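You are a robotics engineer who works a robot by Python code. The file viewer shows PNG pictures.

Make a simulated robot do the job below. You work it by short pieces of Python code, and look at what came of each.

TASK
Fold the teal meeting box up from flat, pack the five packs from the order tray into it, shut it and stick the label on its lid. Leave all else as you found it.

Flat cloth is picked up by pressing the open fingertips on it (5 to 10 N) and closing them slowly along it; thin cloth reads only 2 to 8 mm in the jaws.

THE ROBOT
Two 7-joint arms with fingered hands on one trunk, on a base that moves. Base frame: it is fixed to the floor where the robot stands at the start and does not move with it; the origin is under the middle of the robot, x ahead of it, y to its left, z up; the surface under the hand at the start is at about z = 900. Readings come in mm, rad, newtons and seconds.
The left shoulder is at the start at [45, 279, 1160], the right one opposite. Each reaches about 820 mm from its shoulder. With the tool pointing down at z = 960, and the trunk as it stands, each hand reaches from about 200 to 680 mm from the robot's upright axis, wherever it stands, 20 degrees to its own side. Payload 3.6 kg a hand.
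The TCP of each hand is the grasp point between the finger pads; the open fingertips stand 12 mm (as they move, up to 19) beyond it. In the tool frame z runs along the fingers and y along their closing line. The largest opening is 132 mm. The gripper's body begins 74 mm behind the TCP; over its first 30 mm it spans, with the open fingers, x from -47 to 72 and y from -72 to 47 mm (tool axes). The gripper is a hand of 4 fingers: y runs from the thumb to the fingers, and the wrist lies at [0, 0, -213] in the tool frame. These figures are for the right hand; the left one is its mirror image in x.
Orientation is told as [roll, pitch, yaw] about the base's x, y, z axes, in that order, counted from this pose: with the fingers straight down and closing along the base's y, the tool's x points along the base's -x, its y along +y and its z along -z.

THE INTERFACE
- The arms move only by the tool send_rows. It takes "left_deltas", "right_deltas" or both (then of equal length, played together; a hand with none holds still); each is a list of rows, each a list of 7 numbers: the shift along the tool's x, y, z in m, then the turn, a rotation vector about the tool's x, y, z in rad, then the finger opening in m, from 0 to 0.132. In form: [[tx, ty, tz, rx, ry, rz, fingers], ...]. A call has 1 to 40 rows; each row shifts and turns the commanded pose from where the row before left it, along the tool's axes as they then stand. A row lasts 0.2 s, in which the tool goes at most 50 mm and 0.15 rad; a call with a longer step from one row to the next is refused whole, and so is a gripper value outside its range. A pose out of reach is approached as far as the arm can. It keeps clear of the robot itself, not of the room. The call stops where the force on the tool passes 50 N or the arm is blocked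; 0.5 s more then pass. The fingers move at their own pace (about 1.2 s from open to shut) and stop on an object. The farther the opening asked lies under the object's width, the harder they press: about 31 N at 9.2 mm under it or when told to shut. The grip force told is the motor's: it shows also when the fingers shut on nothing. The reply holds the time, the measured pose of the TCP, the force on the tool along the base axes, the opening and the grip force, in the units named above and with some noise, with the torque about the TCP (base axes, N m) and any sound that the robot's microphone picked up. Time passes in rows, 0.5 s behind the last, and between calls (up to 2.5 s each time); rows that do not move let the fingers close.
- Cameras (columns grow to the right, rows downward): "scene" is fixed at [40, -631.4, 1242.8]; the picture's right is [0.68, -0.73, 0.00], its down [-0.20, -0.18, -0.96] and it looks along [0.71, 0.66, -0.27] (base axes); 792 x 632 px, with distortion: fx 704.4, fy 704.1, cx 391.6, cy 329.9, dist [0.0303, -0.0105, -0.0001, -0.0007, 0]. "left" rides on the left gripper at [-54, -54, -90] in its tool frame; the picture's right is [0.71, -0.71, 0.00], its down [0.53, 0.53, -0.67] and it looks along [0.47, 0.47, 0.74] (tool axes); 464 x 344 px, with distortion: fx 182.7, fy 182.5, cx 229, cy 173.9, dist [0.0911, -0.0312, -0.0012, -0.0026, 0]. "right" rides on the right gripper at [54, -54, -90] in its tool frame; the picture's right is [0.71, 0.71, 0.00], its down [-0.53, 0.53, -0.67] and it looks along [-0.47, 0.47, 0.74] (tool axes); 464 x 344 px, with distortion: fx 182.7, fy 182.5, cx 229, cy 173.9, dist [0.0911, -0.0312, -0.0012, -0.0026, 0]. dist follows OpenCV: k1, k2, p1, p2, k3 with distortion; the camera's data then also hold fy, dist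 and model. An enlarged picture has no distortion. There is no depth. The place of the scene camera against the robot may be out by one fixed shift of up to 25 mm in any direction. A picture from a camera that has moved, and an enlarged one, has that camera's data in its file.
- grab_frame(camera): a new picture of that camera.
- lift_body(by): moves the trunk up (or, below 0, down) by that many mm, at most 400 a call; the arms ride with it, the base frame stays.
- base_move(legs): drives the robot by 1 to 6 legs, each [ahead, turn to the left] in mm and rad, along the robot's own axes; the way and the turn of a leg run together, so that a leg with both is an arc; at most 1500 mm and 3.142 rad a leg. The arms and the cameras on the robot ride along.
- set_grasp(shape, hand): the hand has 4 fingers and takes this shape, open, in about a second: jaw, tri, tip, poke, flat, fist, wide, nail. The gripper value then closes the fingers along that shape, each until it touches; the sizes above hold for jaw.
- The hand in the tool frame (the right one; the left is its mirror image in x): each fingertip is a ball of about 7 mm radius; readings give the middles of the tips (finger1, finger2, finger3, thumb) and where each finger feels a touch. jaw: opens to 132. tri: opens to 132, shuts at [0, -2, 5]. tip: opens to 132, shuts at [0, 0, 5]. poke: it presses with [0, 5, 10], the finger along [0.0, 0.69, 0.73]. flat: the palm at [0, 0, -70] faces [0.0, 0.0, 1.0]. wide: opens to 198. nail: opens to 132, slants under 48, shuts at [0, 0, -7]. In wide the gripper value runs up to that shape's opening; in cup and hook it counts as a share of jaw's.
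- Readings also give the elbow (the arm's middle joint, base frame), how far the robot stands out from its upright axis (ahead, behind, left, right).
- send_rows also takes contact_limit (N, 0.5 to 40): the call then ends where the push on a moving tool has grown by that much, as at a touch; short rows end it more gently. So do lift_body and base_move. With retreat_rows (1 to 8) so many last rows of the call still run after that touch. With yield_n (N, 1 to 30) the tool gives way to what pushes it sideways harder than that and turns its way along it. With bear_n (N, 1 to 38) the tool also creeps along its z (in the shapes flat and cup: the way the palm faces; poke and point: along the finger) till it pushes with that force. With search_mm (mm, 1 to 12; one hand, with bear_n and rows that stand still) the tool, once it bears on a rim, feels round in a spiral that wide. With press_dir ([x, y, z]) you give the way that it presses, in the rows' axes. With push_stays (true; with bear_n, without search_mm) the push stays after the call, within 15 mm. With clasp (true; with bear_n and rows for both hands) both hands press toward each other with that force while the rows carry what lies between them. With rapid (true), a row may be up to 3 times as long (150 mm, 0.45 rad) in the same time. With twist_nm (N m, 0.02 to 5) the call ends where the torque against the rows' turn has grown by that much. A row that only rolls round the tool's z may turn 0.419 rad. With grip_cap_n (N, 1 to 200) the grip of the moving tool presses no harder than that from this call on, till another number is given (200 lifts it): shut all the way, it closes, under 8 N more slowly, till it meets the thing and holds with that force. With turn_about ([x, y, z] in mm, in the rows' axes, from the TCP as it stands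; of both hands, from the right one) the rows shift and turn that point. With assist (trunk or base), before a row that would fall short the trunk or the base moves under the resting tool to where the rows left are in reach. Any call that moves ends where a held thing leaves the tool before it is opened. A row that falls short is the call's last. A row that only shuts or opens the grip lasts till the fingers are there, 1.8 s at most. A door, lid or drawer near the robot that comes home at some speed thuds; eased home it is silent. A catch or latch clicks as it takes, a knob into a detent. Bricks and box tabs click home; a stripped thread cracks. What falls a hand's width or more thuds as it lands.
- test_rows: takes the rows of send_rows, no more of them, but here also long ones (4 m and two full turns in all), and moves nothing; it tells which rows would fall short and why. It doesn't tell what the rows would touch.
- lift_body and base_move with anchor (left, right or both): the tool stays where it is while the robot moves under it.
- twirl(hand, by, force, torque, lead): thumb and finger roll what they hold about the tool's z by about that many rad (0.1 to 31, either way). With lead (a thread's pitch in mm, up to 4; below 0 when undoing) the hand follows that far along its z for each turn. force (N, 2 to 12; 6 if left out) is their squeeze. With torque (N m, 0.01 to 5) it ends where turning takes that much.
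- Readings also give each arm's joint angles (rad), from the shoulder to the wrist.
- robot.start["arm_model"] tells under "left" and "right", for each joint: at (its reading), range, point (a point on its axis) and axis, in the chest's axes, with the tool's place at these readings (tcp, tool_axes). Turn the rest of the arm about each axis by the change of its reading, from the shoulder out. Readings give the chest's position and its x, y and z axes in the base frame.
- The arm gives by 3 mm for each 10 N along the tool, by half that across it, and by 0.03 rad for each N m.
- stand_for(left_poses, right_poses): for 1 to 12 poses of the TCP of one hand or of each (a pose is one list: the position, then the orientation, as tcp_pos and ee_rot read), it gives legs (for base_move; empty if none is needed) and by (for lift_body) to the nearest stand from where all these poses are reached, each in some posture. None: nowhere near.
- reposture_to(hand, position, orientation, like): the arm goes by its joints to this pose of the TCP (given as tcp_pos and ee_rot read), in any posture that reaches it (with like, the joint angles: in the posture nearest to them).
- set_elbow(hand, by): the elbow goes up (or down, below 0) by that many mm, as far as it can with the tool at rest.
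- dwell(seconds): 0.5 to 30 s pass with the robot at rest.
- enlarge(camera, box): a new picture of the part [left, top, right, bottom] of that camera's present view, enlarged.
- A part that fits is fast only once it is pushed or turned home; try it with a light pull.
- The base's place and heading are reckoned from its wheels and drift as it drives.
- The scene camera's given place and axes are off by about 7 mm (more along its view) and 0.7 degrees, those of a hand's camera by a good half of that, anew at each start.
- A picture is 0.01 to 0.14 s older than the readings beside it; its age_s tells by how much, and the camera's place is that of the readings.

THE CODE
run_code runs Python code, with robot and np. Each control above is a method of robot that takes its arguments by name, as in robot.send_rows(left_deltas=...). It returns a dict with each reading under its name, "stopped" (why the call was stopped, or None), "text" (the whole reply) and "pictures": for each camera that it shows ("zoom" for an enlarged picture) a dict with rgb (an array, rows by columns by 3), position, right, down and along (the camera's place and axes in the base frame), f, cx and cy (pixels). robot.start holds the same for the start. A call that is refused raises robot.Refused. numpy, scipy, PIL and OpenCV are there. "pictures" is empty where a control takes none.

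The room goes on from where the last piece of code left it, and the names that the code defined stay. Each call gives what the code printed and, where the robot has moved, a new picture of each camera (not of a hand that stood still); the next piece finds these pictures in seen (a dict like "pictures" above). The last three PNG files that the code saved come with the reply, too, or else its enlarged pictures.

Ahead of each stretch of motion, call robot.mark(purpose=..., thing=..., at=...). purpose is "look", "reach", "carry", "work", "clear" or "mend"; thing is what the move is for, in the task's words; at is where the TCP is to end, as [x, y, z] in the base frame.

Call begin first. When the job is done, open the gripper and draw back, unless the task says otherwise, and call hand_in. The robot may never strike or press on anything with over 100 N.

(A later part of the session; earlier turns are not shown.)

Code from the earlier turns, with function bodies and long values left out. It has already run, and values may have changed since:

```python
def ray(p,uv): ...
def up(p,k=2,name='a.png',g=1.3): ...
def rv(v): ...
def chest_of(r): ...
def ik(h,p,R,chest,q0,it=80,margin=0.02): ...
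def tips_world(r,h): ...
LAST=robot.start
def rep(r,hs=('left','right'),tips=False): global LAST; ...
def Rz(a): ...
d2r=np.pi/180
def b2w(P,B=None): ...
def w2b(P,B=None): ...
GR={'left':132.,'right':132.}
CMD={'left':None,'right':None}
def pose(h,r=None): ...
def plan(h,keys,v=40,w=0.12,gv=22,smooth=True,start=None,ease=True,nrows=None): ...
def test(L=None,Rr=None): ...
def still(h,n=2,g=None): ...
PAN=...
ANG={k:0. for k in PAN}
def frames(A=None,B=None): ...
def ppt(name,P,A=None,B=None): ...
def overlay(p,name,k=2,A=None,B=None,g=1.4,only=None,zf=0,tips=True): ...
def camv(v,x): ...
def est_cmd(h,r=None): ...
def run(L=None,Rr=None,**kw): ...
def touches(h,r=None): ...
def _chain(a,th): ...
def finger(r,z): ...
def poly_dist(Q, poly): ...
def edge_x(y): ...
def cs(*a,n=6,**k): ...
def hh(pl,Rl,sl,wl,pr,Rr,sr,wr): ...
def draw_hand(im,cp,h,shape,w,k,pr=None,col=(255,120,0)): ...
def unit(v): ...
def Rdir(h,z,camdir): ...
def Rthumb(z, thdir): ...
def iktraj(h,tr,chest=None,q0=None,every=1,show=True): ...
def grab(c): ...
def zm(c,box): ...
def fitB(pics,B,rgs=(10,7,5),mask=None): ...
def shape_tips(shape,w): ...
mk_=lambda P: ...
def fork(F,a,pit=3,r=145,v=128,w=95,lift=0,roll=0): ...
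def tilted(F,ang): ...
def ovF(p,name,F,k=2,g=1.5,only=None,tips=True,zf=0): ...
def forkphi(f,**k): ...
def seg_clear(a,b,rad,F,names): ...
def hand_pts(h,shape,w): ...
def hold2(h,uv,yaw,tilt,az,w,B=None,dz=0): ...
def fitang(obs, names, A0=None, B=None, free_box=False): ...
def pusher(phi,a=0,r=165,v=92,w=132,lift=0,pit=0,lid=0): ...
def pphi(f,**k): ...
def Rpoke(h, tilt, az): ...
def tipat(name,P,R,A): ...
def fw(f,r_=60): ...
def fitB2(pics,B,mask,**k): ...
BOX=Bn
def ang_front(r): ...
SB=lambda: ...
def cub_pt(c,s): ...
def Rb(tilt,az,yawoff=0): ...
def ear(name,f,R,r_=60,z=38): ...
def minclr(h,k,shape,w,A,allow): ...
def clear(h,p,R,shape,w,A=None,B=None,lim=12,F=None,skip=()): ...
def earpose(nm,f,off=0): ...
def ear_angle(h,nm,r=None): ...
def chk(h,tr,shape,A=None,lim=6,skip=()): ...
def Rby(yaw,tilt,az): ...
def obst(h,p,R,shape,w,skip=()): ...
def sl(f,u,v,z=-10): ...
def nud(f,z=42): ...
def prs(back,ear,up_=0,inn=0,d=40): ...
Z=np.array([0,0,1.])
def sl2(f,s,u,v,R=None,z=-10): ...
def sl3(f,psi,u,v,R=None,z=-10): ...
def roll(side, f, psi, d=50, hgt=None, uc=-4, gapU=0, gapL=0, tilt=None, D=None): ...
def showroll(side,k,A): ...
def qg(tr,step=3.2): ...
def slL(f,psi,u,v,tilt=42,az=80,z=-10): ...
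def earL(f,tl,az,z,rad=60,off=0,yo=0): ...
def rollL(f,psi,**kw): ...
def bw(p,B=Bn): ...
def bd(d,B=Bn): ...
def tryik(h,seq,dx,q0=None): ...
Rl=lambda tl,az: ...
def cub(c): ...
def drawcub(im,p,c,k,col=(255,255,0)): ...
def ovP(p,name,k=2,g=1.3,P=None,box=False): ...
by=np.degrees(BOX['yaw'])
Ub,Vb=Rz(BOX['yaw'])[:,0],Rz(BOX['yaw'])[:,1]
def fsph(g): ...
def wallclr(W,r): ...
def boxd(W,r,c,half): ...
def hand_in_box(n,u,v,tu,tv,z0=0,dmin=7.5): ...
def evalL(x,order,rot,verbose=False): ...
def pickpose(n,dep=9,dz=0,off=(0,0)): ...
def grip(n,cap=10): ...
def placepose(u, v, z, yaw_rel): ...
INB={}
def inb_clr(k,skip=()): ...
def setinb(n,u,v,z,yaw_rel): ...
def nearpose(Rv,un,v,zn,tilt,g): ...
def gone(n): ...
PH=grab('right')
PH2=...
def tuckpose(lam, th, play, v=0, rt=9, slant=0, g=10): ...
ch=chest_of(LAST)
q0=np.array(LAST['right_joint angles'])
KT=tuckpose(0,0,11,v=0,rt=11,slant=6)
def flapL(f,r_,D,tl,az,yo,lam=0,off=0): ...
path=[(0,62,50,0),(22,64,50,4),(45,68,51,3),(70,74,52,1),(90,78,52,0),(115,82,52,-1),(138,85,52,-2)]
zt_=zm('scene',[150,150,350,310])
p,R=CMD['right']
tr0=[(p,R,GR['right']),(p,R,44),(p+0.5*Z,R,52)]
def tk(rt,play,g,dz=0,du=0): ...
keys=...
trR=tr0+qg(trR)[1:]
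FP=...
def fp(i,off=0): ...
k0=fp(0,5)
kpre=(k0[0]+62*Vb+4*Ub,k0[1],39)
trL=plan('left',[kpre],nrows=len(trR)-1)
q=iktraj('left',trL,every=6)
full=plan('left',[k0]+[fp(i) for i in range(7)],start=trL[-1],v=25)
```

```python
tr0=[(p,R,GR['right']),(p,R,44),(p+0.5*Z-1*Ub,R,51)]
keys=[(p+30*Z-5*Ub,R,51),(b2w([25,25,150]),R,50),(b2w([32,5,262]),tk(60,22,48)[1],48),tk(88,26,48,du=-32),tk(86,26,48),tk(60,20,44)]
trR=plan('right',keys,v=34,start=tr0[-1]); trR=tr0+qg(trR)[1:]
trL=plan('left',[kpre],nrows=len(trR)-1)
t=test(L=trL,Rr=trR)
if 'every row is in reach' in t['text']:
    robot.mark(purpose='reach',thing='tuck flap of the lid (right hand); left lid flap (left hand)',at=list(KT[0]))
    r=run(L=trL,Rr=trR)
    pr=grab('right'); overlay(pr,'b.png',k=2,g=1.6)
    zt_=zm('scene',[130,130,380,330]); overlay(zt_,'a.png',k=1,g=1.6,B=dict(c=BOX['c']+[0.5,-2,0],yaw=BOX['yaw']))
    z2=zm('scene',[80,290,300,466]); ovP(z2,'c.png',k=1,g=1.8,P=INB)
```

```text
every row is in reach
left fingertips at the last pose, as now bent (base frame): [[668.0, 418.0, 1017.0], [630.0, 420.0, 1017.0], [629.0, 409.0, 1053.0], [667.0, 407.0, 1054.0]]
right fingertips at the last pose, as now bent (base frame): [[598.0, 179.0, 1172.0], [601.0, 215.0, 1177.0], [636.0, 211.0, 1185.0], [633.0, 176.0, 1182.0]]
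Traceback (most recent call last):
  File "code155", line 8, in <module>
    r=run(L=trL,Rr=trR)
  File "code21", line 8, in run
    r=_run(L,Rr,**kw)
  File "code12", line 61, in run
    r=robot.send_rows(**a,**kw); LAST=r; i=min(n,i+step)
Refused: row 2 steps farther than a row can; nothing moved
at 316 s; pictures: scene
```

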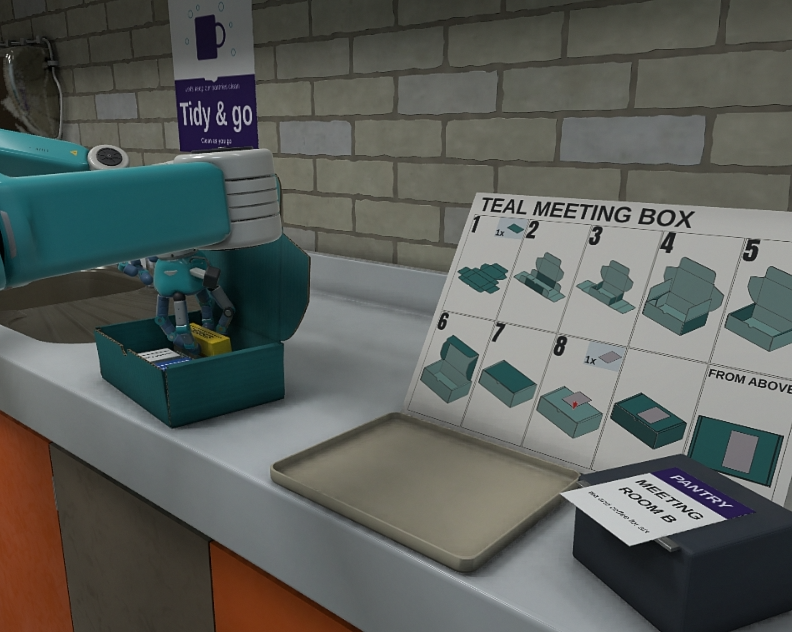

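```python
trL=plan('left',[kpre],w=0.14); nL=len(trL)-1
trR=plan('right',keys,start=tr0[-1],nrows=nL-2); trR=tr0+qg(trR)[1:]
print(nL,max(np.linalg.norm(a[0]-b[0]) for a,b in zip(trR,trR[1:])))
robot.mark(purpose='reach',thing='tuck flap of the lid (right hand); left lid flap (left hand)',at=list(KT[0]))
r=run(L=trL,Rr=trR)
pr=grab('right'); overlay(pr,'b.png',k=2,g=1.6)
zt_=zm('scene',[130,130,380,330]); overlay(zt_,'a.png',k=1,g=1.6,B=dict(c=BOX['c']+[0.5,-2,0],yaw=BOX['yaw']))
z2=zm('scene',[80,290,300,466]); ovP(z2,'c.png',k=1,g=1.8,P=INB)
```

```text
18 22.880097918636697
t 319.7 stopped: None
  left [ 648.   419.6 1038.2] [-65.4  42.3  12.8] F [-0.4  0.2  0.1] T [-0.01, -0.02, 0.03] w 39.2 g 0.0 q [1.14, 0.92, -0.91, 1.06, -0.55, 1.35, -0.68]
  right [ 617.2  196.5 1181.4] [ -6.8 -15.3  40.6] F [-0.5 -0.2  0.2] T [-0.01, 0.02, 0.02] w 41.2 g 0.2 q [1.92, 0.5, -1.1, 1.17, 1.61, -1.71, -1.17]
   | left joints allow a turn about the tool's z of: [2.443, -4.189]
   | right joints allow a turn about the tool's z of: [4.189, -1.745]
   err left [-0.5  1.1  1.5] [-0.1  0.1 -0.2]
   err right [ 0.9  0.6 -2.5] [ 0.3 -0.   0.1]
at 320 s; pictures: scene, right, left, b.png, a.png, c.png
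```

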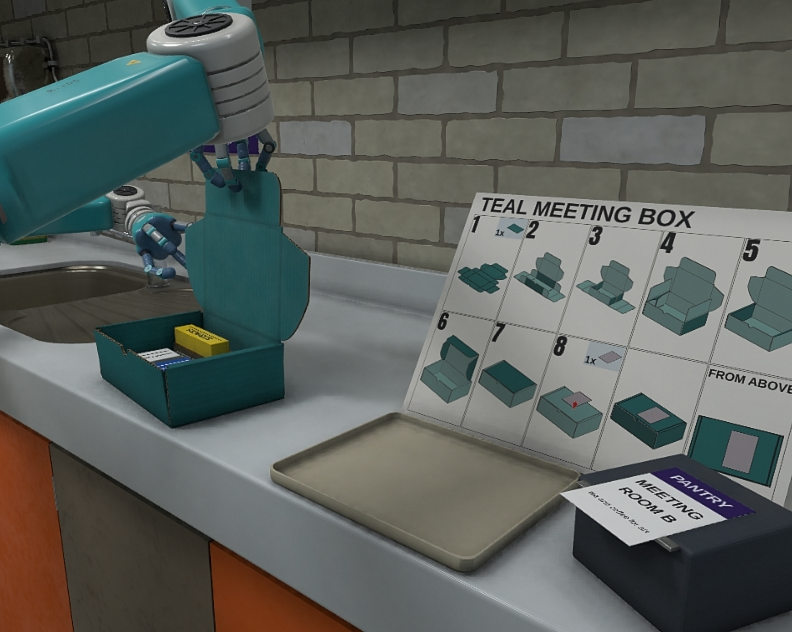

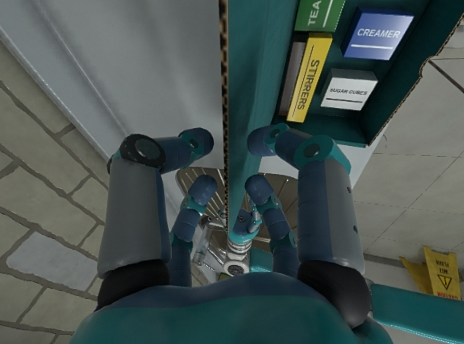

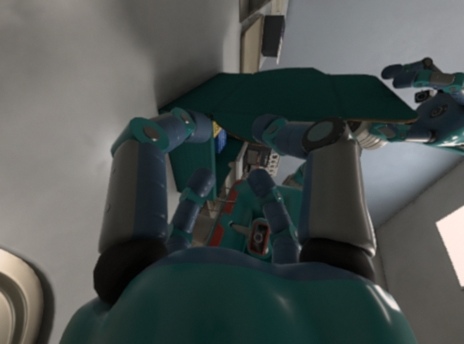

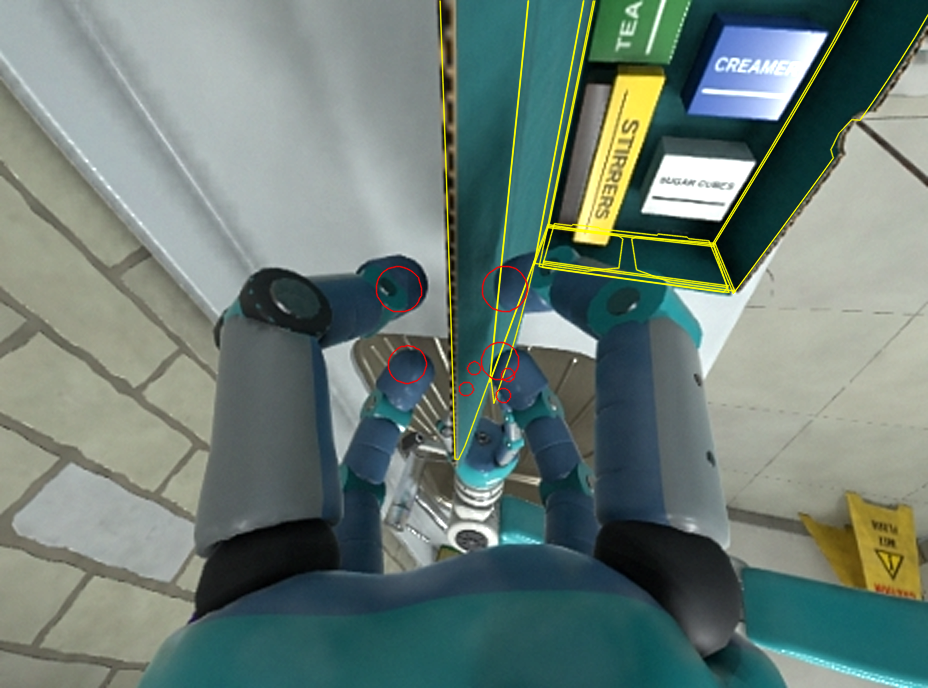

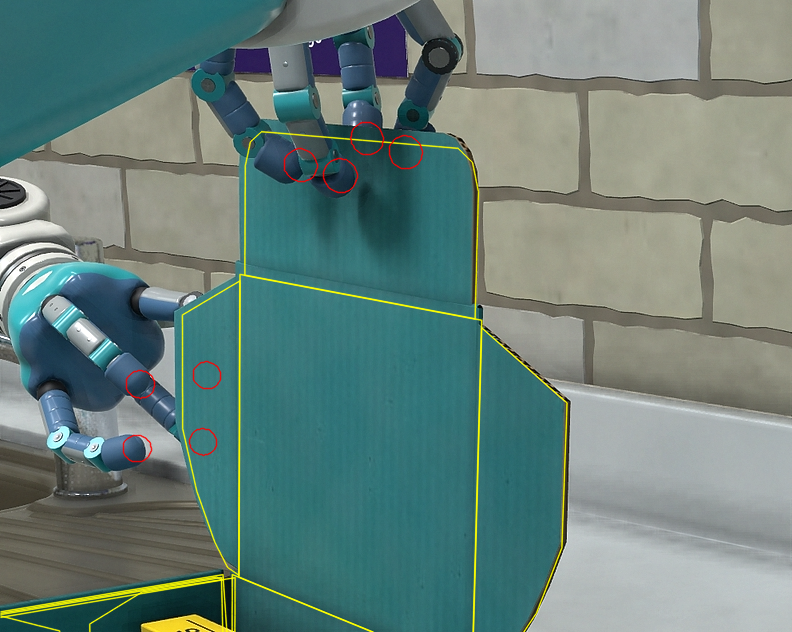

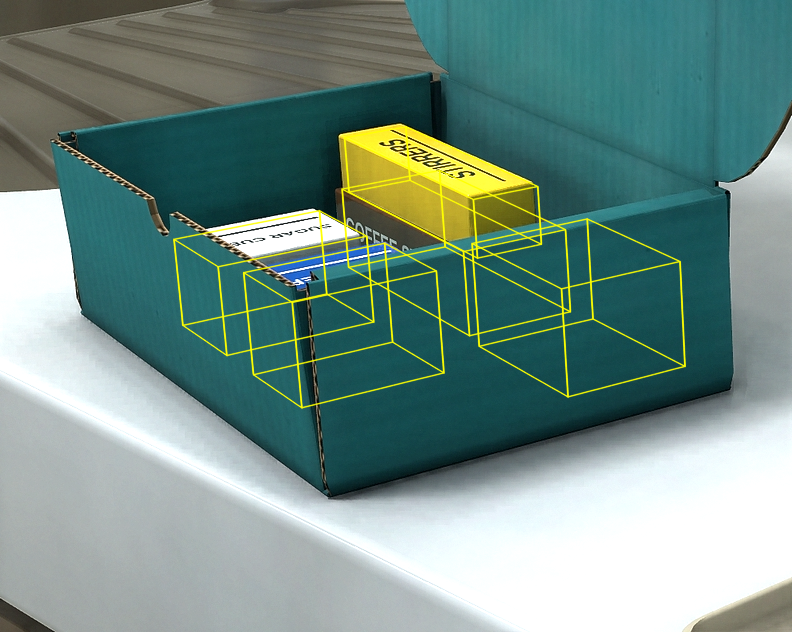

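```python
Bs=dict(c=BOX['c']+[0.5,-2,0],yaw=BOX['yaw'])
za_=zm('scene',[190,160,320,264]); up(za_,1,'a.png',2.0)
def onpanel(p,k,uv,name,A=None,B=None,z=0):
    R,t=frames(A,B)[name]; d=ray(p,((uv[0]+.5)/k-.5,(uv[1]+.5)/k-.5)); o=p['position']; n=R[:,2]
    s=((t+z*n-o)@n)/(d@n); return ((o+s*d-t)@R)
for nm,uv in (('crR',(479,307)),('crL',(243,262)),('topR',(452,135)),('topL',(258,119)),('flR',(483,325)),('flRout',(568,403)),('flLout',(175,311)),('flRlow',(566,541))):
    for lam in (0,0.6): print(nm,lam,onpanel(zt_,1,uv,'lid',{'lid':lam},Bs)[:2]-[149.2,0],end=' ')
    print()
```

```text
crR 0 [ 151.1 -105.4] crR 0.6 [ 151.3 -107.9] 
crL 0 [152.  103.4] crL 0.6 [152.3 100.1] 
topR 0 [217.8 -81.5] topR 0.6 [217.9 -85.3] 
topL 0 [218.3  88.8] topL 0.6 [218.3  84.2] 
flR 0 [ 144.2 -108.8] flR 0.6 [ 144.5 -111.2] 
flRout 0 [ 120.8 -171.1] flRout 0.6 [ 121.1 -172.9] 
flLout 0 [121.8 177.6] flLout 0.6 [122.1 174.8] 
flRlow 0 [  67.3 -173.1] flRlow 0.6 [  67.5 -174.1]
at 320 s; pictures: a.png
```

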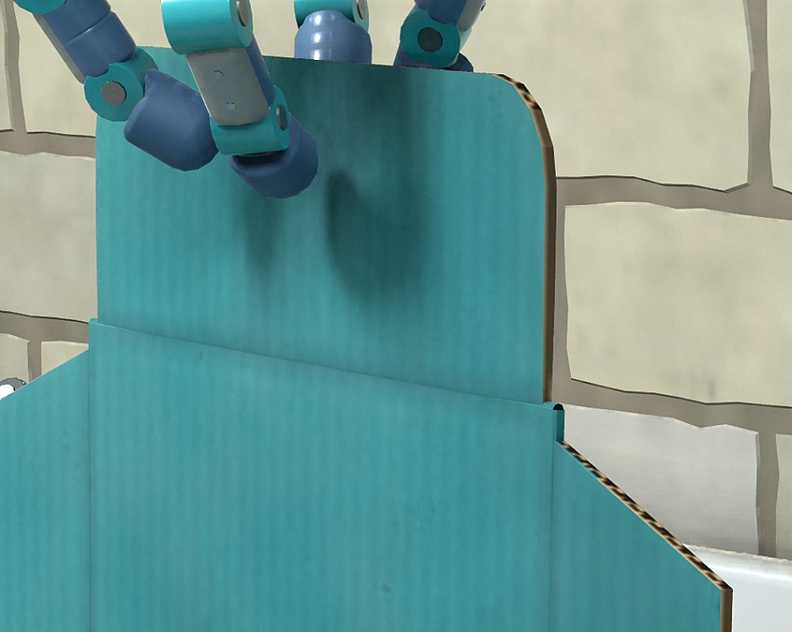

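```python
dL=4.9
PAN['lid']=('back',PAN['lid'][1],PAN['lid'][2],[(u+(dL if u>200 else 0),v) for u,v in PAN['lid'][3]])
PAN['tuck']=('lid',(PAN['tuck'][1][0]+dL,0.0),PAN['tuck'][2],[(u+dL,v) for u,v in PAN['tuck'][3]])
for n in('fL','fR'): PAN[n]=(PAN[n][0],PAN[n][1],PAN[n][2],[(u+(1 if u>200 else 0),v+np.sign(v)*(2.5 if abs(v)>165 else 0)) for u,v in PAN[n][3]])
TH=PAN['tuck'][1][0]
def tuckpose(lam,th,play,v=0,rt=9,slant=0,g=10):
    A={'lid':lam,'tuck':th}; Rt,t=frames(A)['tuck']
    tip=Rt@np.array([TH+rt,v,-1.5])+t
    ax=rv(Rt[:,1]*-play*d2r)@Rt
    z=-(np.cos(slant*d2r)*ax[:,0])+np.sin(slant*d2r)*ax[:,1]
    side=-(np.cos(slant*d2r)*ax[:,1]+np.sin(slant*d2r)*ax[:,0])
    R=Rdir('right',z,side); return (tip-5*R[:,2],R,g)
ANG['lid']=0.3
KT=tuckpose(0.3,0,10,v=0,rt=12,slant=6,g=28)
tr=qg(plan('right',[tuckpose(0.3,0,13,rt=35,slant=6,g=36),KT],v=12)); chk('right',tr,'jaw',lim=4); t=test(Rr=tr)
r=run(Rr=tr)
p,R=CMD['right']; r=run(Rr=[(p,R,GR['right']),(p,R,0),(p,R,0)],grip_cap_n=30)
print(w2b(tips_world(LAST,'right')))
zt_=zm('scene',[130,130,380,330]); overlay(zt_,'a.png',k=1,g=1.6,B=Bs)
```

```text
rows 5 
every row is in reach
right fingertips at the last pose, as now bent (base frame): [[595.0, 180.0, 1136.0], [597.0, 213.0, 1139.0], [631.0, 210.0, 1144.0], [628.0, 176.0, 1139.0]]
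t 321.2 stopped: None
  right [ 611.3  195.6 1143.6] [ 0.3 -8.2 39.1] F [-0.2  0.2  0.3] T [0.01, 0.01, 0.05] w 29.6 g 0.1 q [1.85, 0.46, -1.09, 1.08, 1.68, -1.75, -1.21]
   | right joints allow a turn about the tool's z of: [4.189, -1.745]
   err right [-1.6 -0.7  2.5] [0.  0.2 0. ]
t 322.9 stopped: None
  right [ 611.3  194.8 1143.5] [ 0.4 -8.  39. ] F [-1.   0.   0.6] T [0.06, 0.11, 0.05] w 6.3 g 29.7 q [1.85, 0.46, -1.09, 1.07, 1.68, -1.75, -1.21]
   | right_touch: [[4.4, -3.0, 8.2], [-3.7, 5.0, 8.1], [-5.4, 2.0, 7.0], [2.2, -3.8, 2.5]]
   | right joints allow a turn about the tool's z of: [4.189, -1.745]
   err right [ 0.  -0.8 -0.1] [-0.   0.2 -0.1]
[[ 88.   -6.8 234.8]
 [ 88.    3.4 237.1]
 [ 98.5   3.5 238.2]
 [ 97.6  -7.2 238.4]]
at 323 s; pictures: scene, right, a.png
```

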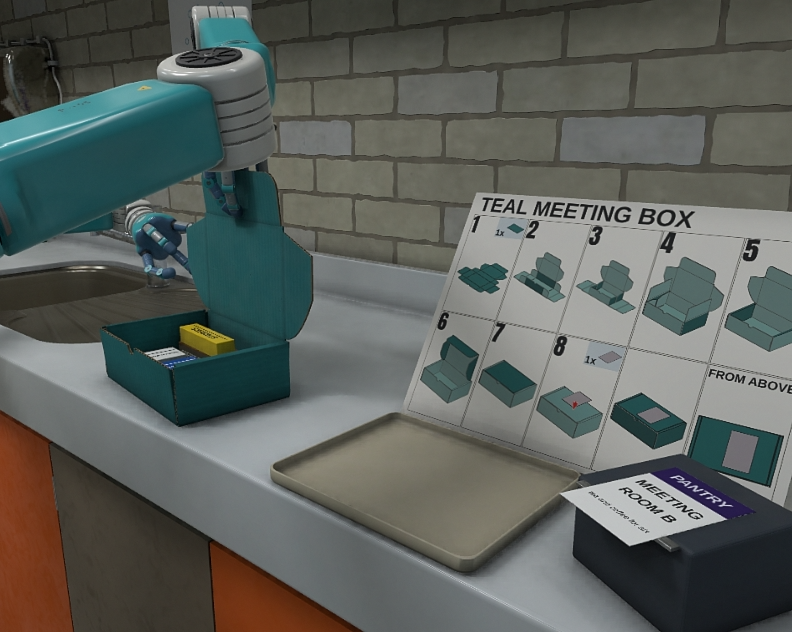

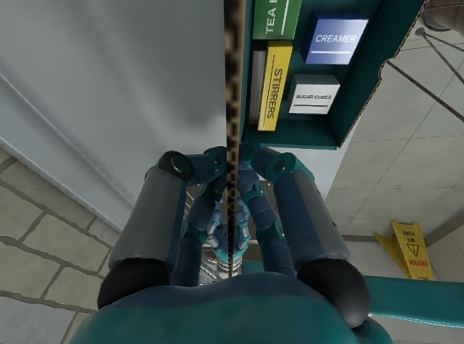

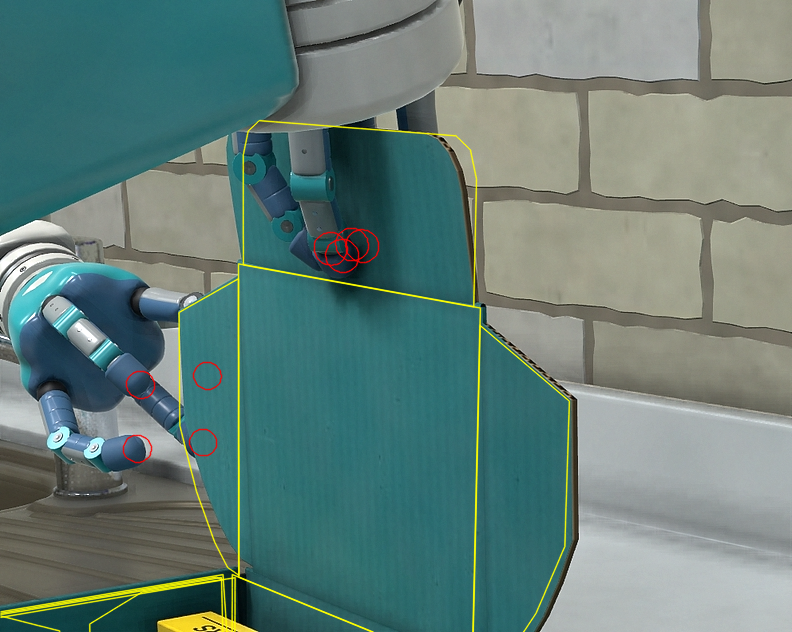

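```python
tr=still('right',5)
r=run(Rr=tr,bear_n=15,push_stays=True)
print(w2b(tips_world(LAST,'right')))
r=robot.set_grasp(shape='poke',hand='left'); rep(r); GR['left']=0; CMD['left']=est_cmd('left')
zb=zm('scene',[80,290,300,466]); up(zb,1,'b.png',1.9)
zt_=zm('scene',[130,130,380,330]); up(zt_,1,'a.png',1.7)
```

```text
t 324.0 stopped: None
  right [ 611.3  194.9 1143.1] [ 0.5 -8.7 38.9] F [-0.4 -1.7 15.4] T [0.1, 0.08, -0.03] w 6.4 g 30.0 q [1.84, 0.46, -1.08, 1.08, 1.67, -1.75, -1.21]
   | right_touch: [[5.1, -2.5, 7.3], [-3.6, 5.2, 7.6], [-4.8, 2.9, 8.0], [1.7, -4.2, 3.3]]
   | right joints allow a turn about the tool's z of: [4.189, -1.745]
   err right [ 0.   0.1 -0.4] [ 0.4 -0.5 -0. ]
[[ 88.   -7.3 235.2]
 [ 88.    3.5 236.7]
 [ 98.6   3.6 237.9]
 [ 97.7  -7.1 238. ]]
t 325.6 stopped: None
  left [ 647.3  419.5 1038.3] [-65.3  42.5  12.9] F [ 0.2 -0.6  1.1] T [0.01, 0.0, 0.01] w 0.0 g 0.0 q [1.14, 0.92, -0.92, 1.05, -0.55, 1.35, -0.68]
  right [ 611.3  194.9 1143.1] [ 0.5 -8.7 38.9] F [-0.8 -2.1 14.8] T [0.07, 0.09, -0.06] w 6.4 g 30.3 q [1.84, 0.46, -1.08, 1.08, 1.67, -1.75, -1.21]
   | right_touch: [[5.0, -3.2, 8.1], [-2.8, 5.3, 8.2], [-4.4, 2.7, 8.1], [2.0, -3.7, 3.4]]
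at 326 s; pictures: scene, left, b.png, a.png
```

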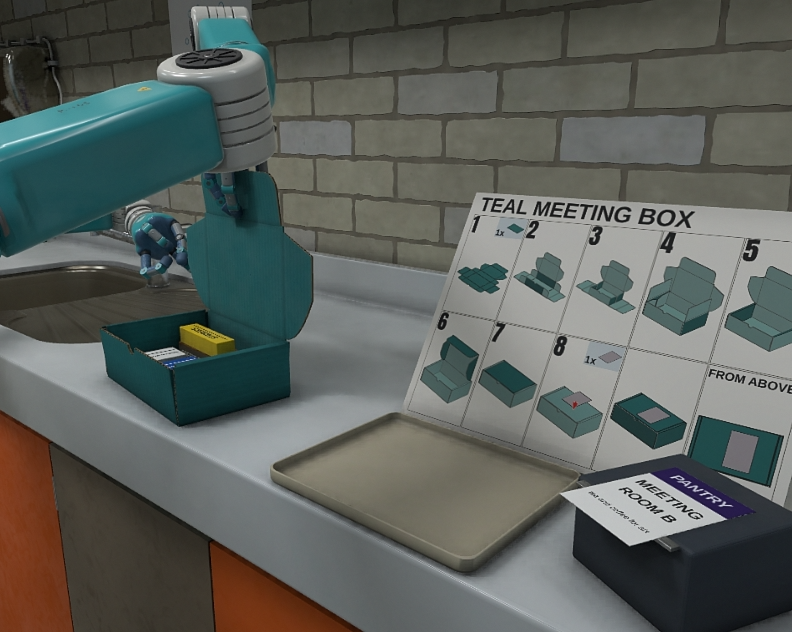

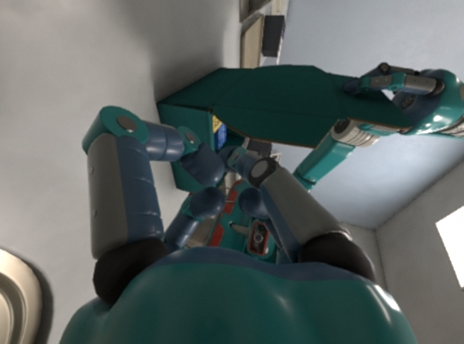

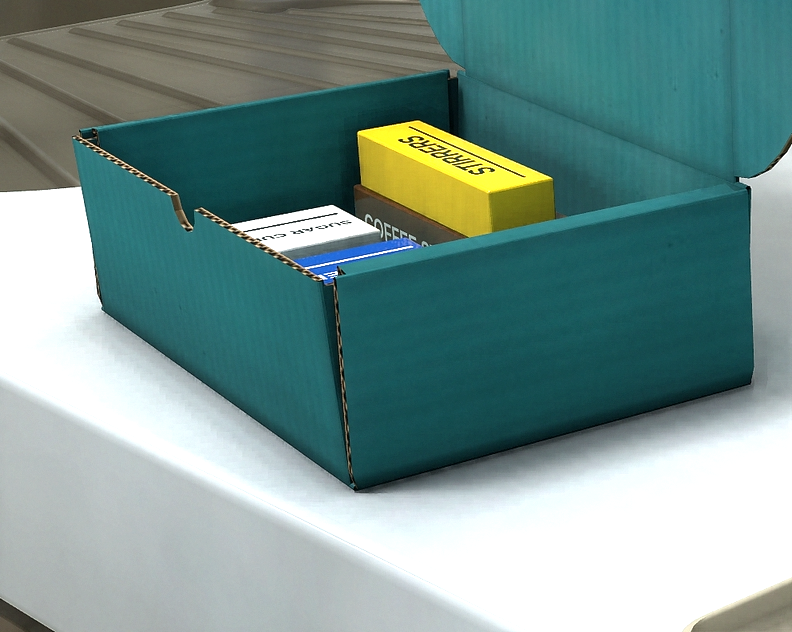

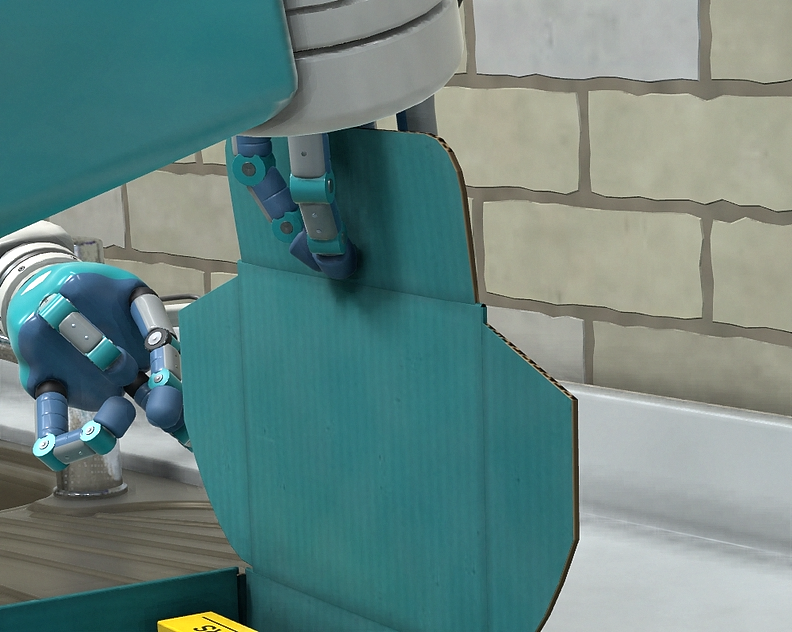

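```python
SOFF=np.array([0.5,-2,0])
def SB(): return dict(c=BOX['c']+SOFF,yaw=BOX['yaw'])
obs=[(zb,1,'base',(-76.9,-118,-2.5),(356,490)),(zb,1,'base',(76.9,-118,-2.5),(752,382)),(zb,1,'front',(-150.7,114.3,-3),(73,138)),(zb,1,'front',(-150.7,-114.3,-1.5),(321,278)),
(zb,1,'base',(-78,116,-2.5),(103,309)),(zb,1,'oR',(-76.9,-189.6,-3),(333,277)),(zb,1,'back',(149.2,-114.3,-3),(749,189)),(zb,1,'lid',(150.2,-107.2,0),(737,176)),(zb,1,'lid',(150.2,107.2,0),(463,69)),
(zt_,1,'lid',(TH,-107.2,0),(481,306)),(zt_,1,'lid',(TH,107.2,0),(238,262)),(zt_,1,'fR',(271,-172.4,0),(573,400)),(zt_,1,'fL',(271,172.4,0),(180,310)),(zt_,1,'tuck',(TH+66.7,-86,0),(435,135))]
a,b=fitang(obs,['front','back','oR','lid','tuck'],B=SB(),free_box=True)
def setbox(b):
    global by,Ub,Vb
    old=dict(BOX); BOX.update(c=b['c']-SOFF,yaw=b['yaw']); by=np.degrees(BOX['yaw']); Ub,Vb=Rz(BOX['yaw'])[:,0],Rz(BOX['yaw'])[:,1]
    for n,c in INB.items():
        q=Rz(old['yaw']).T@(np.array([c[0],c[1],902.5])-old['c']); w=b2w(q); c[0],c[1]=w[:2]; c[2]+=BOX['yaw']-old['yaw']
setbox(b); ANG.update(back=a['back'],lid=a['lid'],tuck=a['tuck'],front=a['front']); print(BOX)
pl=grab('left'); overlay(pl,'b.png',k=2,g=1.6); overlay(zt_,'a.png',k=1,g=1.6,B=SB())
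print(w2b(tips_world(LAST,'right')).mean(0), w2b(ppt('tuck',(TH+14,0,-1.5))))
```

```text
{'front': np.float64(86.6), 'back': np.float64(86.2), 'oR': np.float64(94.0), 'lid': np.float64(2.6), 'tuck': np.float64(5.6)} (array([528.6, 204.3, 902.5]), np.float64(-5.93)) res [ 2. -2. -4. -0. -1. -2. -0. -3.  1.  4.  1. -2.  2. -2. -3.  6.  2.  6.
  0.  0. -1.  0.  1. -1.  0.  1.  0.  0.]
{'c': array([528.1, 206.3, 902.5]), 'yaw': np.float64(-0.10349821120986165)}
[ 84.   -2.5 236.9] [ 84.5   0.  236.2]
at 326 s; pictures: b.png, a.png
```

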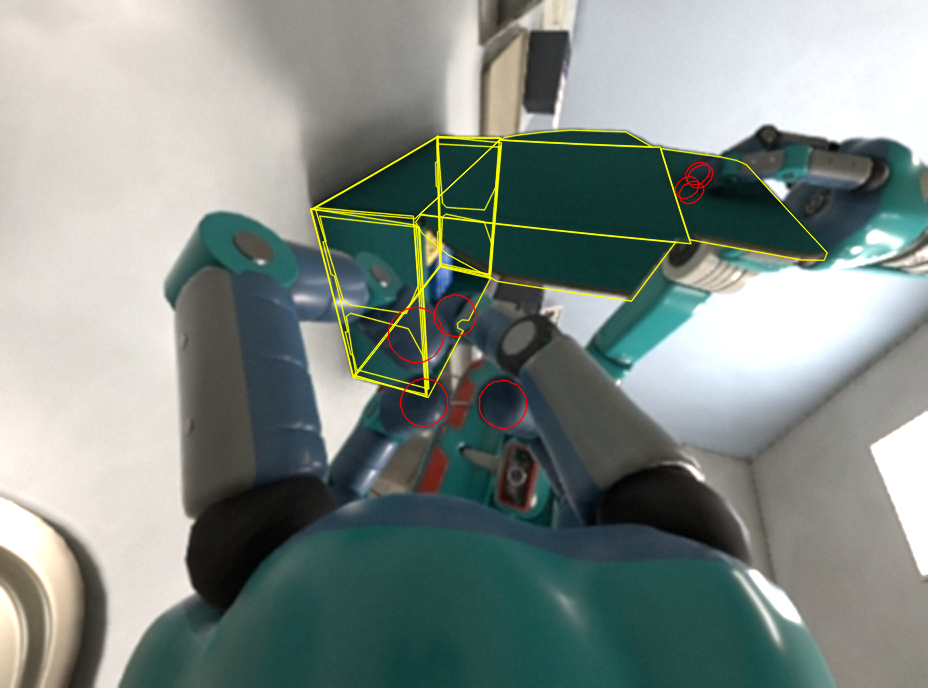

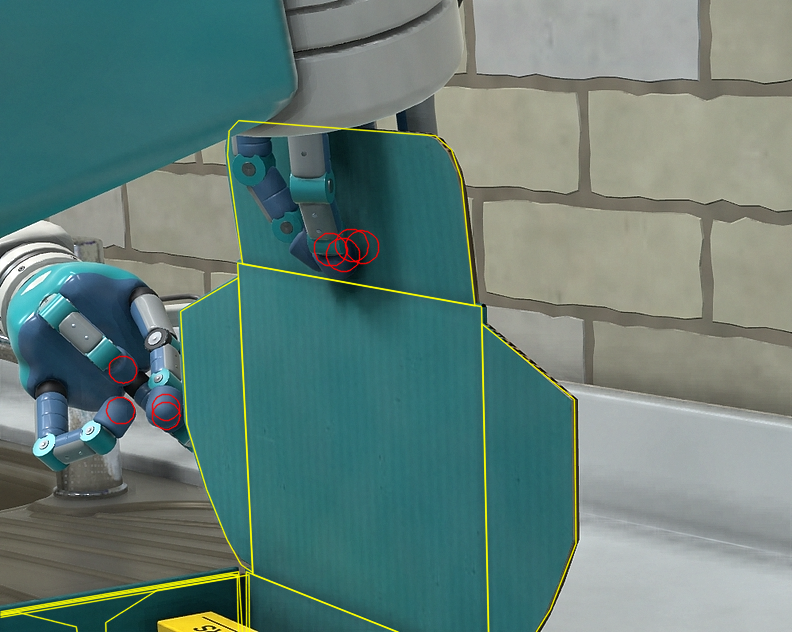

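```python
Bold=dict(c=np.array([519,207.,902.5]),yaw=-6.2*d2r)
def inb(P,B): return Rz(B['yaw']).T@(np.asarray(P)-B['c'])
# right wall outer top front corner: scene ray vs plane v=-118.3
for nm,uv,vv in(('R front',(333,277),-117.5),('R back',(746,186),-117.5),('L front',(80,130),117.5),('L back inner',(447,71),109.5),('R inner back',(728,184),-109.5)):
    d=ray(zb,uv); o=zb['position']; B=SB(); ob=inb(o,B); db=Rz(B['yaw']).T@d; s=(vv-ob[1])/db[1]; print(nm,ob+s*db)
for nm,p,uv in(('R',PH,(41,143)),('L',PH2,(719,150))):
    d=ray(p,((uv[0]+.5)/2-.5,(uv[1]+.5)/2-.5)); ob=inb(p['position'],Bold); db=Rz(Bold['yaw']).T@d
    for z in(73.3,76): print(nm,z,ob+(z-ob[2])/db[2]*db)
zc_=zm('scene',[262,322,312,362]); up(zc_,1,'a.png',2.0)
zd_=zm('left',[190,90,290,165]); overlay(zd_,'b.png',k=2,g=2.2,tips=False)
for uv in((737,176),(752,177),(775,166)): print(onpanel(zb,1,uv,'lid',None,SB())[:2]-[149.2,0])
```

```text
R front [ -78.8 -117.5   72.3]
R back [  79.6 -117.5   73. ]
L front [-78.8 117.5  73.5]
L back inner [ 73.7 109.5  74.7]
R inner back [  77.  -109.5   72.5]
R 73.3 [ -78.  -122.1   73.3]
R 76 [ -78.7 -119.5   76. ]
L 73.3 [-75.6 120.6  73.3]
L 76 [-76.4 118.9  76. ]
[   3.7 -109.7]
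[   5.6 -119.9]
[  13.1 -135.4]
at 326 s; pictures: a.png, b.png
```

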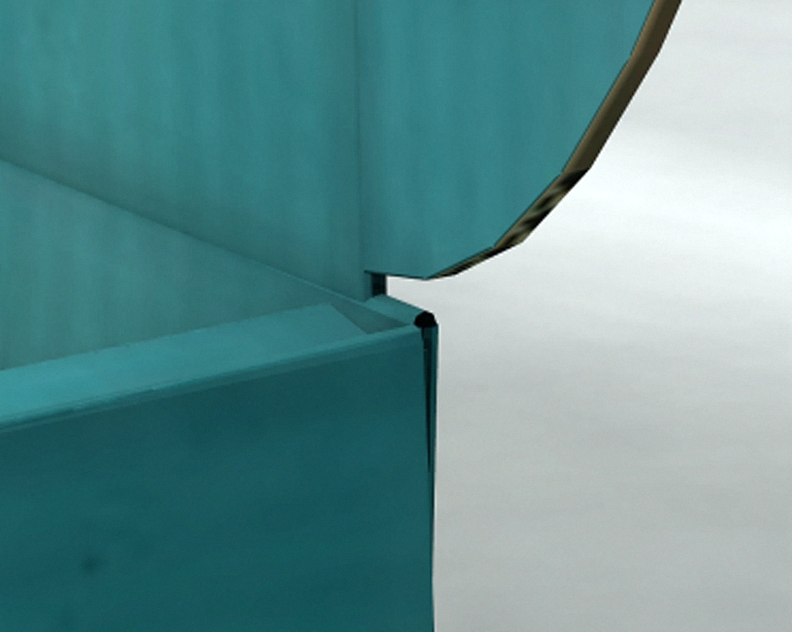

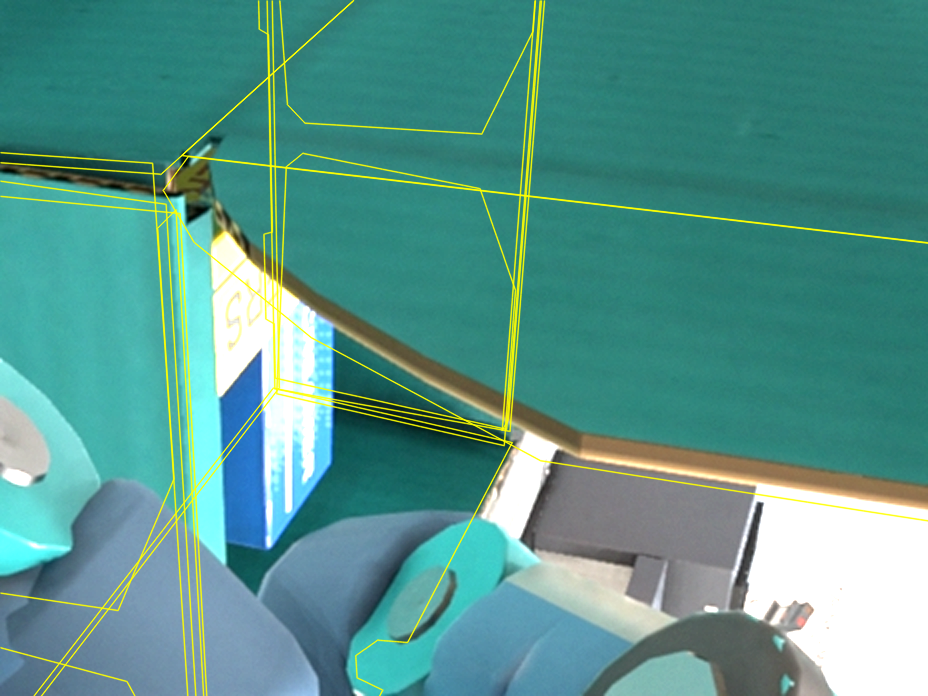

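```python
lam=ANG['lid']
FP=[(0,76,53,72,92,lam),(22,77,53,72,88,lam+.5),(45,78,53,72,86,lam),(70,80,53,70,95,lam),(90,82,53,68,105,lam),(115,84,53,67,118,lam),(138,85,53,66,130,lam)]
k0=fp(0,5)
tr=plan('left',[(k0[0]+25*Vb+3*Ub,k0[1]),k0],v=18); chk('left',tr,'poke',lim=5)
trf=plan('left',[fp(i) for i in range(7)],start=tr[-1],v=9,w=0.08)
pr_,Rr_=pose('right'); print([hh(k[0],k[1],'poke',0,pr_,Rr_,'jaw',6)[0] for k in trf[::3]])
t=test(L=tr+trf[1:]); iktraj('left',tr+trf[1:],every=3)
if 'every row is in reach' in t['text']:
    robot.mark(purpose='reach',thing='left side flap of the lid',at=list(k0[0]))
    r=run(L=tr)
    pl=grab('left'); overlay(pl,'b.png',k=2,g=1.6)
```

```text
rows 5 4:f3.D-fL 4; 5:f3.D-fL 0
[158, 159, 149, 134, 112, 88]
every row is in reach
left fingertips at the last pose, as now bent (base frame): [[571.0, 308.0, 1060.0], [551.0, 296.0, 1060.0], [556.0, 288.0, 1082.0], [576.0, 276.0, 1058.0]]
0 [1.14, 0.91, -0.92, 1.04, -0.55, 1.36, -0.68] el [ 380.  682. 1102.] err 0 0.00
3 [1.17, 0.89, -0.93, 1.11, -0.57, 1.27, -0.62] el [ 386.  673. 1107.] err 0 0.00
6 [1.16, 0.89, -0.93, 1.2, -0.58, 1.19, -0.58] el [ 385.  675. 1105.] err 0 0.00
9 [1.14, 0.92, -0.93, 1.27, -0.56, 1.23, -0.59] el [ 379.  683. 1105.] err 0 0.00
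12 [1.11, 0.99, -0.93, 1.46, -0.58, 1.09, -0.51] el [ 365.  702. 1107.] err 0 0.00
15 [1.12, 1.12, -1.0, 1.76, -0.7, 0.73, -0.27] el [ 345.  727. 1128.] err 0 0.00
18 [1.34, 1.21, -1.29, 1.99, -0.98, 0.32, 0.18] el [ 343.  729. 1180.] err 0 0.00
21 [2.16, 1.0, -2.28, 2.11, -0.88, -0.36, 0.53] el [ 355.  634. 1339.] err 0 0.00
22 [2.2, 0.95, -2.33, 2.12, -0.79, -0.41, 0.5] el [ 355.  618. 1350.] err 0 0.00
t 327.6 stopped: None
  left [ 645.8  360.3 1051.6] [-65.9  42.2  13.1] F [0.7 0.5 0.2] T [0.0, 0.02, -0.02] w 0.0 g 0.0 q [1.18, 0.89, -0.96, 1.18, -0.56, 1.19, -0.6]
   | right_touch: [[5.2, -2.8, 7.7], [-2.7, 4.8, 7.6], [-5.2, 3.4, 9.0], [2.8, -4.5, 3.7]]
   | left joints allow a turn about the tool's z of: [2.618, -4.363]
   err left [ 3.3 -0.3 -0.1] [-0.4 -0.1  0.2]
at 328 s; pictures: scene, left, b.png
```

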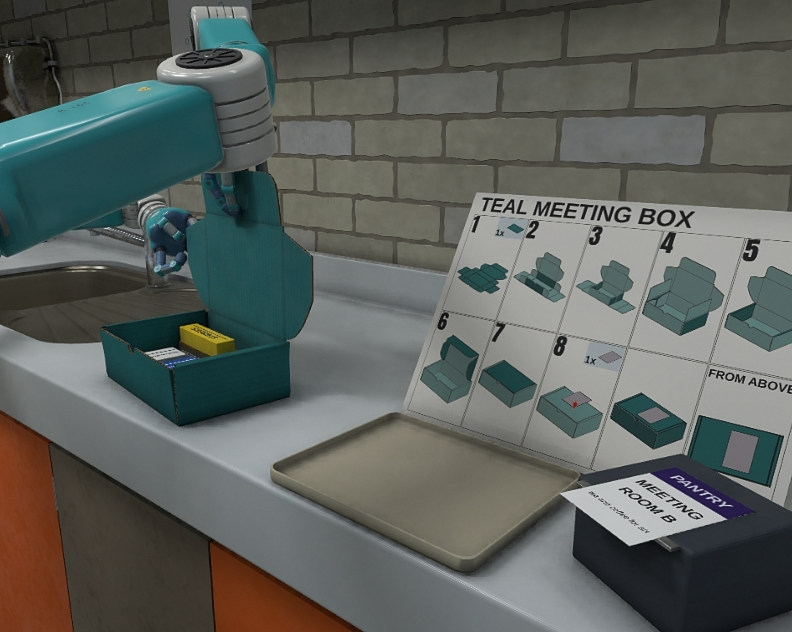

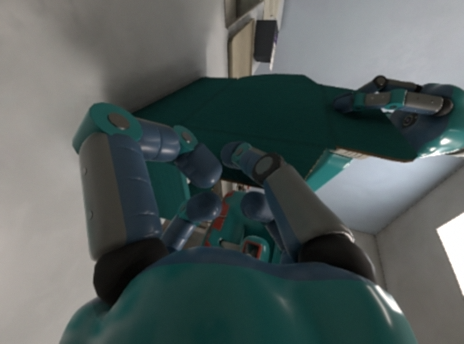

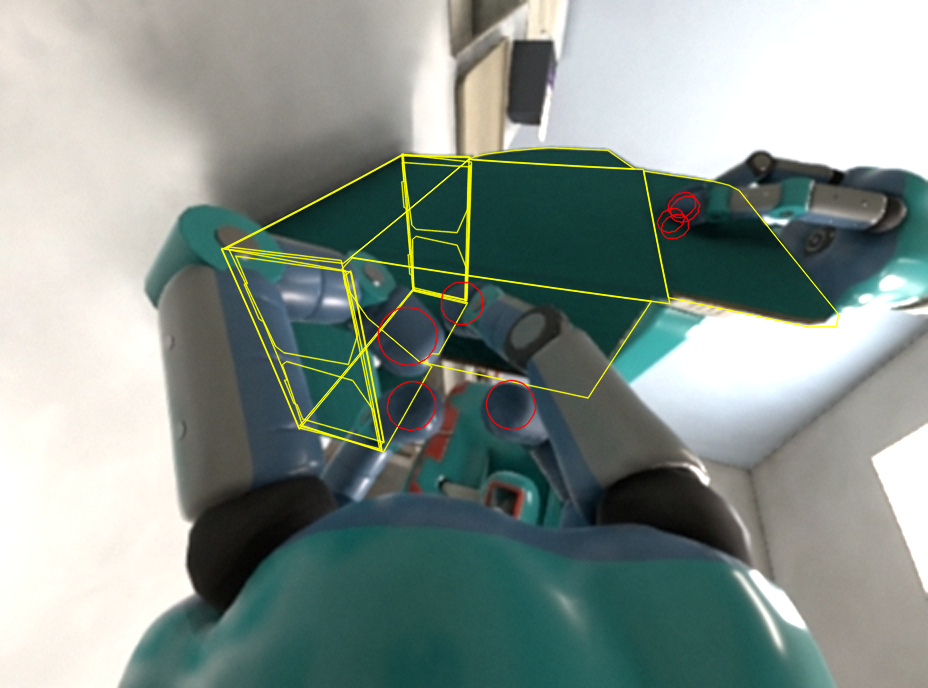

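```python
FP=[(0,76,53,72,92,lam),(22,77,53,72,88,lam+.5),(45,78,53,72,86,lam),(70,80,54,72,90,lam),(90,82,54,72,96,lam),(115,84,55,72,102,lam),(138,85,55,72,108,lam)]
trf=plan('left',[fp(i) for i in range(7)],v=9,w=0.08)
for i in (4,5,6):
    k=fp(i); print(FP[i][0],cs('left',k[0],k[1],'poke',0,{'fL':FP[i][0]},lim=14,n=6))
iktraj('left',trf,every=2); t=test(L=trf)
```

```text
90 th.tip-fL:-0 th.D-fL:2 th.M-fL:12
115 th.tip-fL:0 th.D-fL:1 th.M-fL:8
138 th.D-fL:-0 th.tip-fL:0 th.M-fL:3 f1.D-fL:12
0 [1.18, 0.88, -0.96, 1.16, -0.55, 1.2, -0.61] el [ 389.  669. 1107.] err 0 0.00
2 [1.17, 0.91, -0.96, 1.22, -0.55, 1.19, -0.59] el [ 384.  677. 1108.] err 0 0.00
4 [1.16, 0.92, -0.95, 1.26, -0.54, 1.23, -0.6] el [ 380.  682. 1108.] err 0 0.00
6 [1.15, 0.94, -0.95, 1.33, -0.54, 1.21, -0.59] el [ 376.  688. 1108.] err 0 0.00
8 [1.12, 0.99, -0.95, 1.47, -0.55, 1.09, -0.54] el [ 366.  701. 1108.] err 0 0.00
10 [1.1, 1.04, -0.96, 1.61, -0.58, 0.93, -0.46] el [ 356.  713. 1111.] err 0 0.00
12 [1.11, 1.07, -0.99, 1.72, -0.63, 0.76, -0.37] el [ 352.  718. 1117.] err 0 0.00
14 [1.15, 1.08, -1.05, 1.81, -0.69, 0.61, -0.27] el [ 354.  717. 1125.] err 0 0.00
16 [1.21, 1.08, -1.13, 1.86, -0.76, 0.45, -0.14] el [ 360.  712. 1138.] err 0 0.00
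17 [1.23, 1.08, -1.16, 1.86, -0.78, 0.41, -0.11] el [ 362.  710. 1142.] err 0 0.00
every row is in reach
left fingertips at the last pose, as now bent (base frame): [[580.0, 311.0, 1056.0], [553.0, 306.0, 1056.0], [556.0, 297.0, 1082.0], [574.0, 275.0, 1059.0]]
at 328 s; pictures: scene
```

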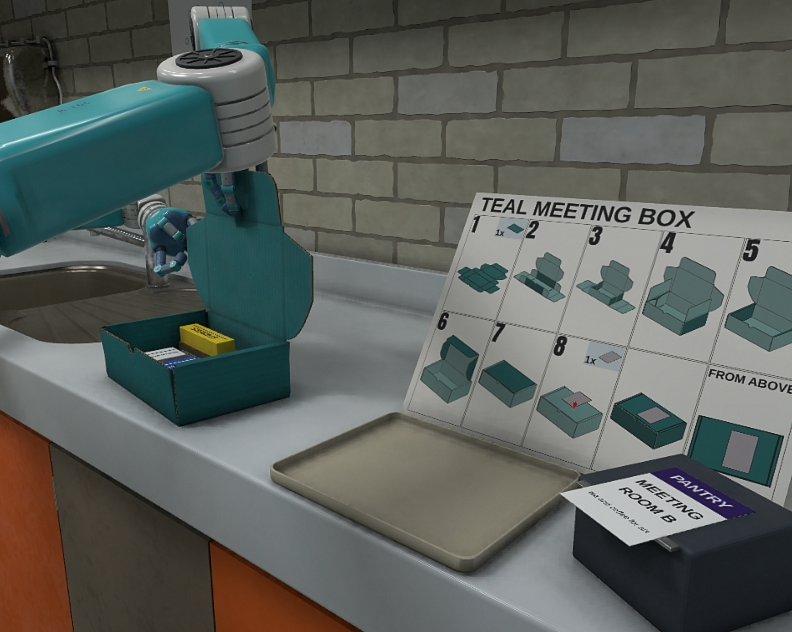

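```python
import inspect
print(len(trf), trf[0][0], CMD['left'][0], trf[-1][0])
trf=plan('left',[fp(i) for i in range(7)],v=9,w=0.08)
robot.mark(purpose='work',thing='left lid flap of the teal meeting box',at=[float(x) for x in trf[-1][0]])
n=len(trf); h1=n//2
r=run(L=trf)
```

```text
18 [ 645.8  360.3 1051.6] [ 645.8  360.3 1051.6] [ 575.1  279.2 1062. ]
t 331.5 stopped: None
  left [ 571.3  279.7 1060.1] [-65.3  41.9  29.2] F [-0.2  1.5 -1. ] T [0.0, 0.01, -0.01] w 0.0 g 0.1 q [1.23, 1.09, -1.15, 1.89, -0.81, 0.41, -0.09]
   | left_touch: [-, -, -, [-4.2, 1.7, 13.4]]
   | right_touch: [[5.7, -3.6, 7.9], [-3.4, 5.2, 8.0], [-4.8, 2.9, 7.8], [2.4, -4.2, 3.5]]
   | left joints allow a turn about the tool's z of: [3.142, -4.712]
   err left [-3.8  0.5 -1.9] [ 0.2 -0.3 -0.1]
at 331 s; pictures: scene, left
```

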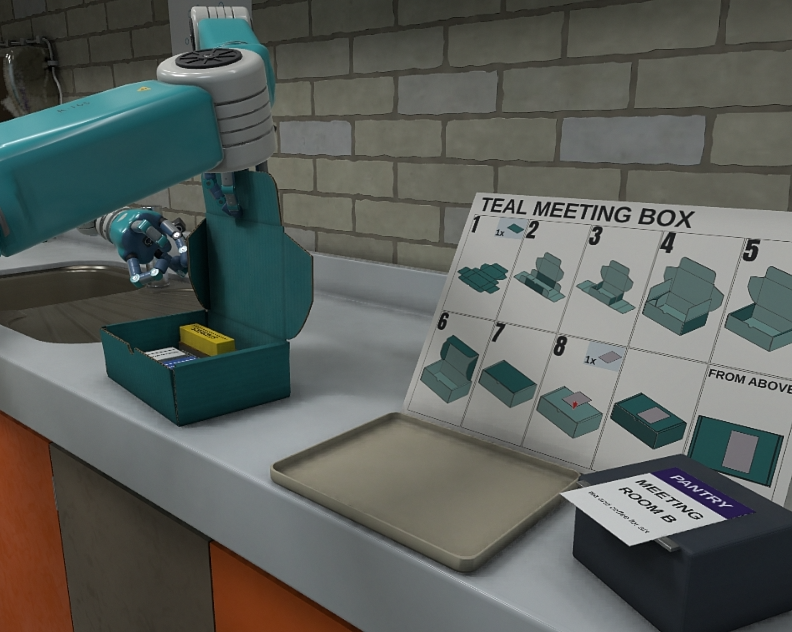

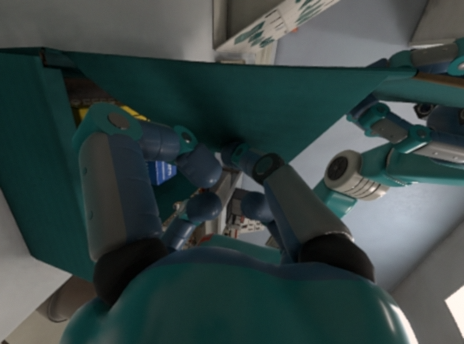

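```python
p=grab('scene'); z=zm('scene',[150,150,340,380])
overlay(z,'a.png',k=1,A={'fL':138},B=SB()); up(z,1,'b.png',1.4)
pl=grab('left'); overlay(pl,'c.png',k=2,A={'fL':138})
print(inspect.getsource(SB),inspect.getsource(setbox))
```

```text
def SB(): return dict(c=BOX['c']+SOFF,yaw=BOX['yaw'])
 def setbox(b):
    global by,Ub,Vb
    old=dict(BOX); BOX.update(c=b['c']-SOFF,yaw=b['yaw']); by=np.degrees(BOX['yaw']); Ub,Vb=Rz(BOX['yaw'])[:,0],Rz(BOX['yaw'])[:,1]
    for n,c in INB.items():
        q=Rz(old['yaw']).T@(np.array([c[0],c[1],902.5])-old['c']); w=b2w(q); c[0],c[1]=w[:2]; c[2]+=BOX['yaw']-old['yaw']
at 331 s; pictures: a.png, b.png, c.png
```

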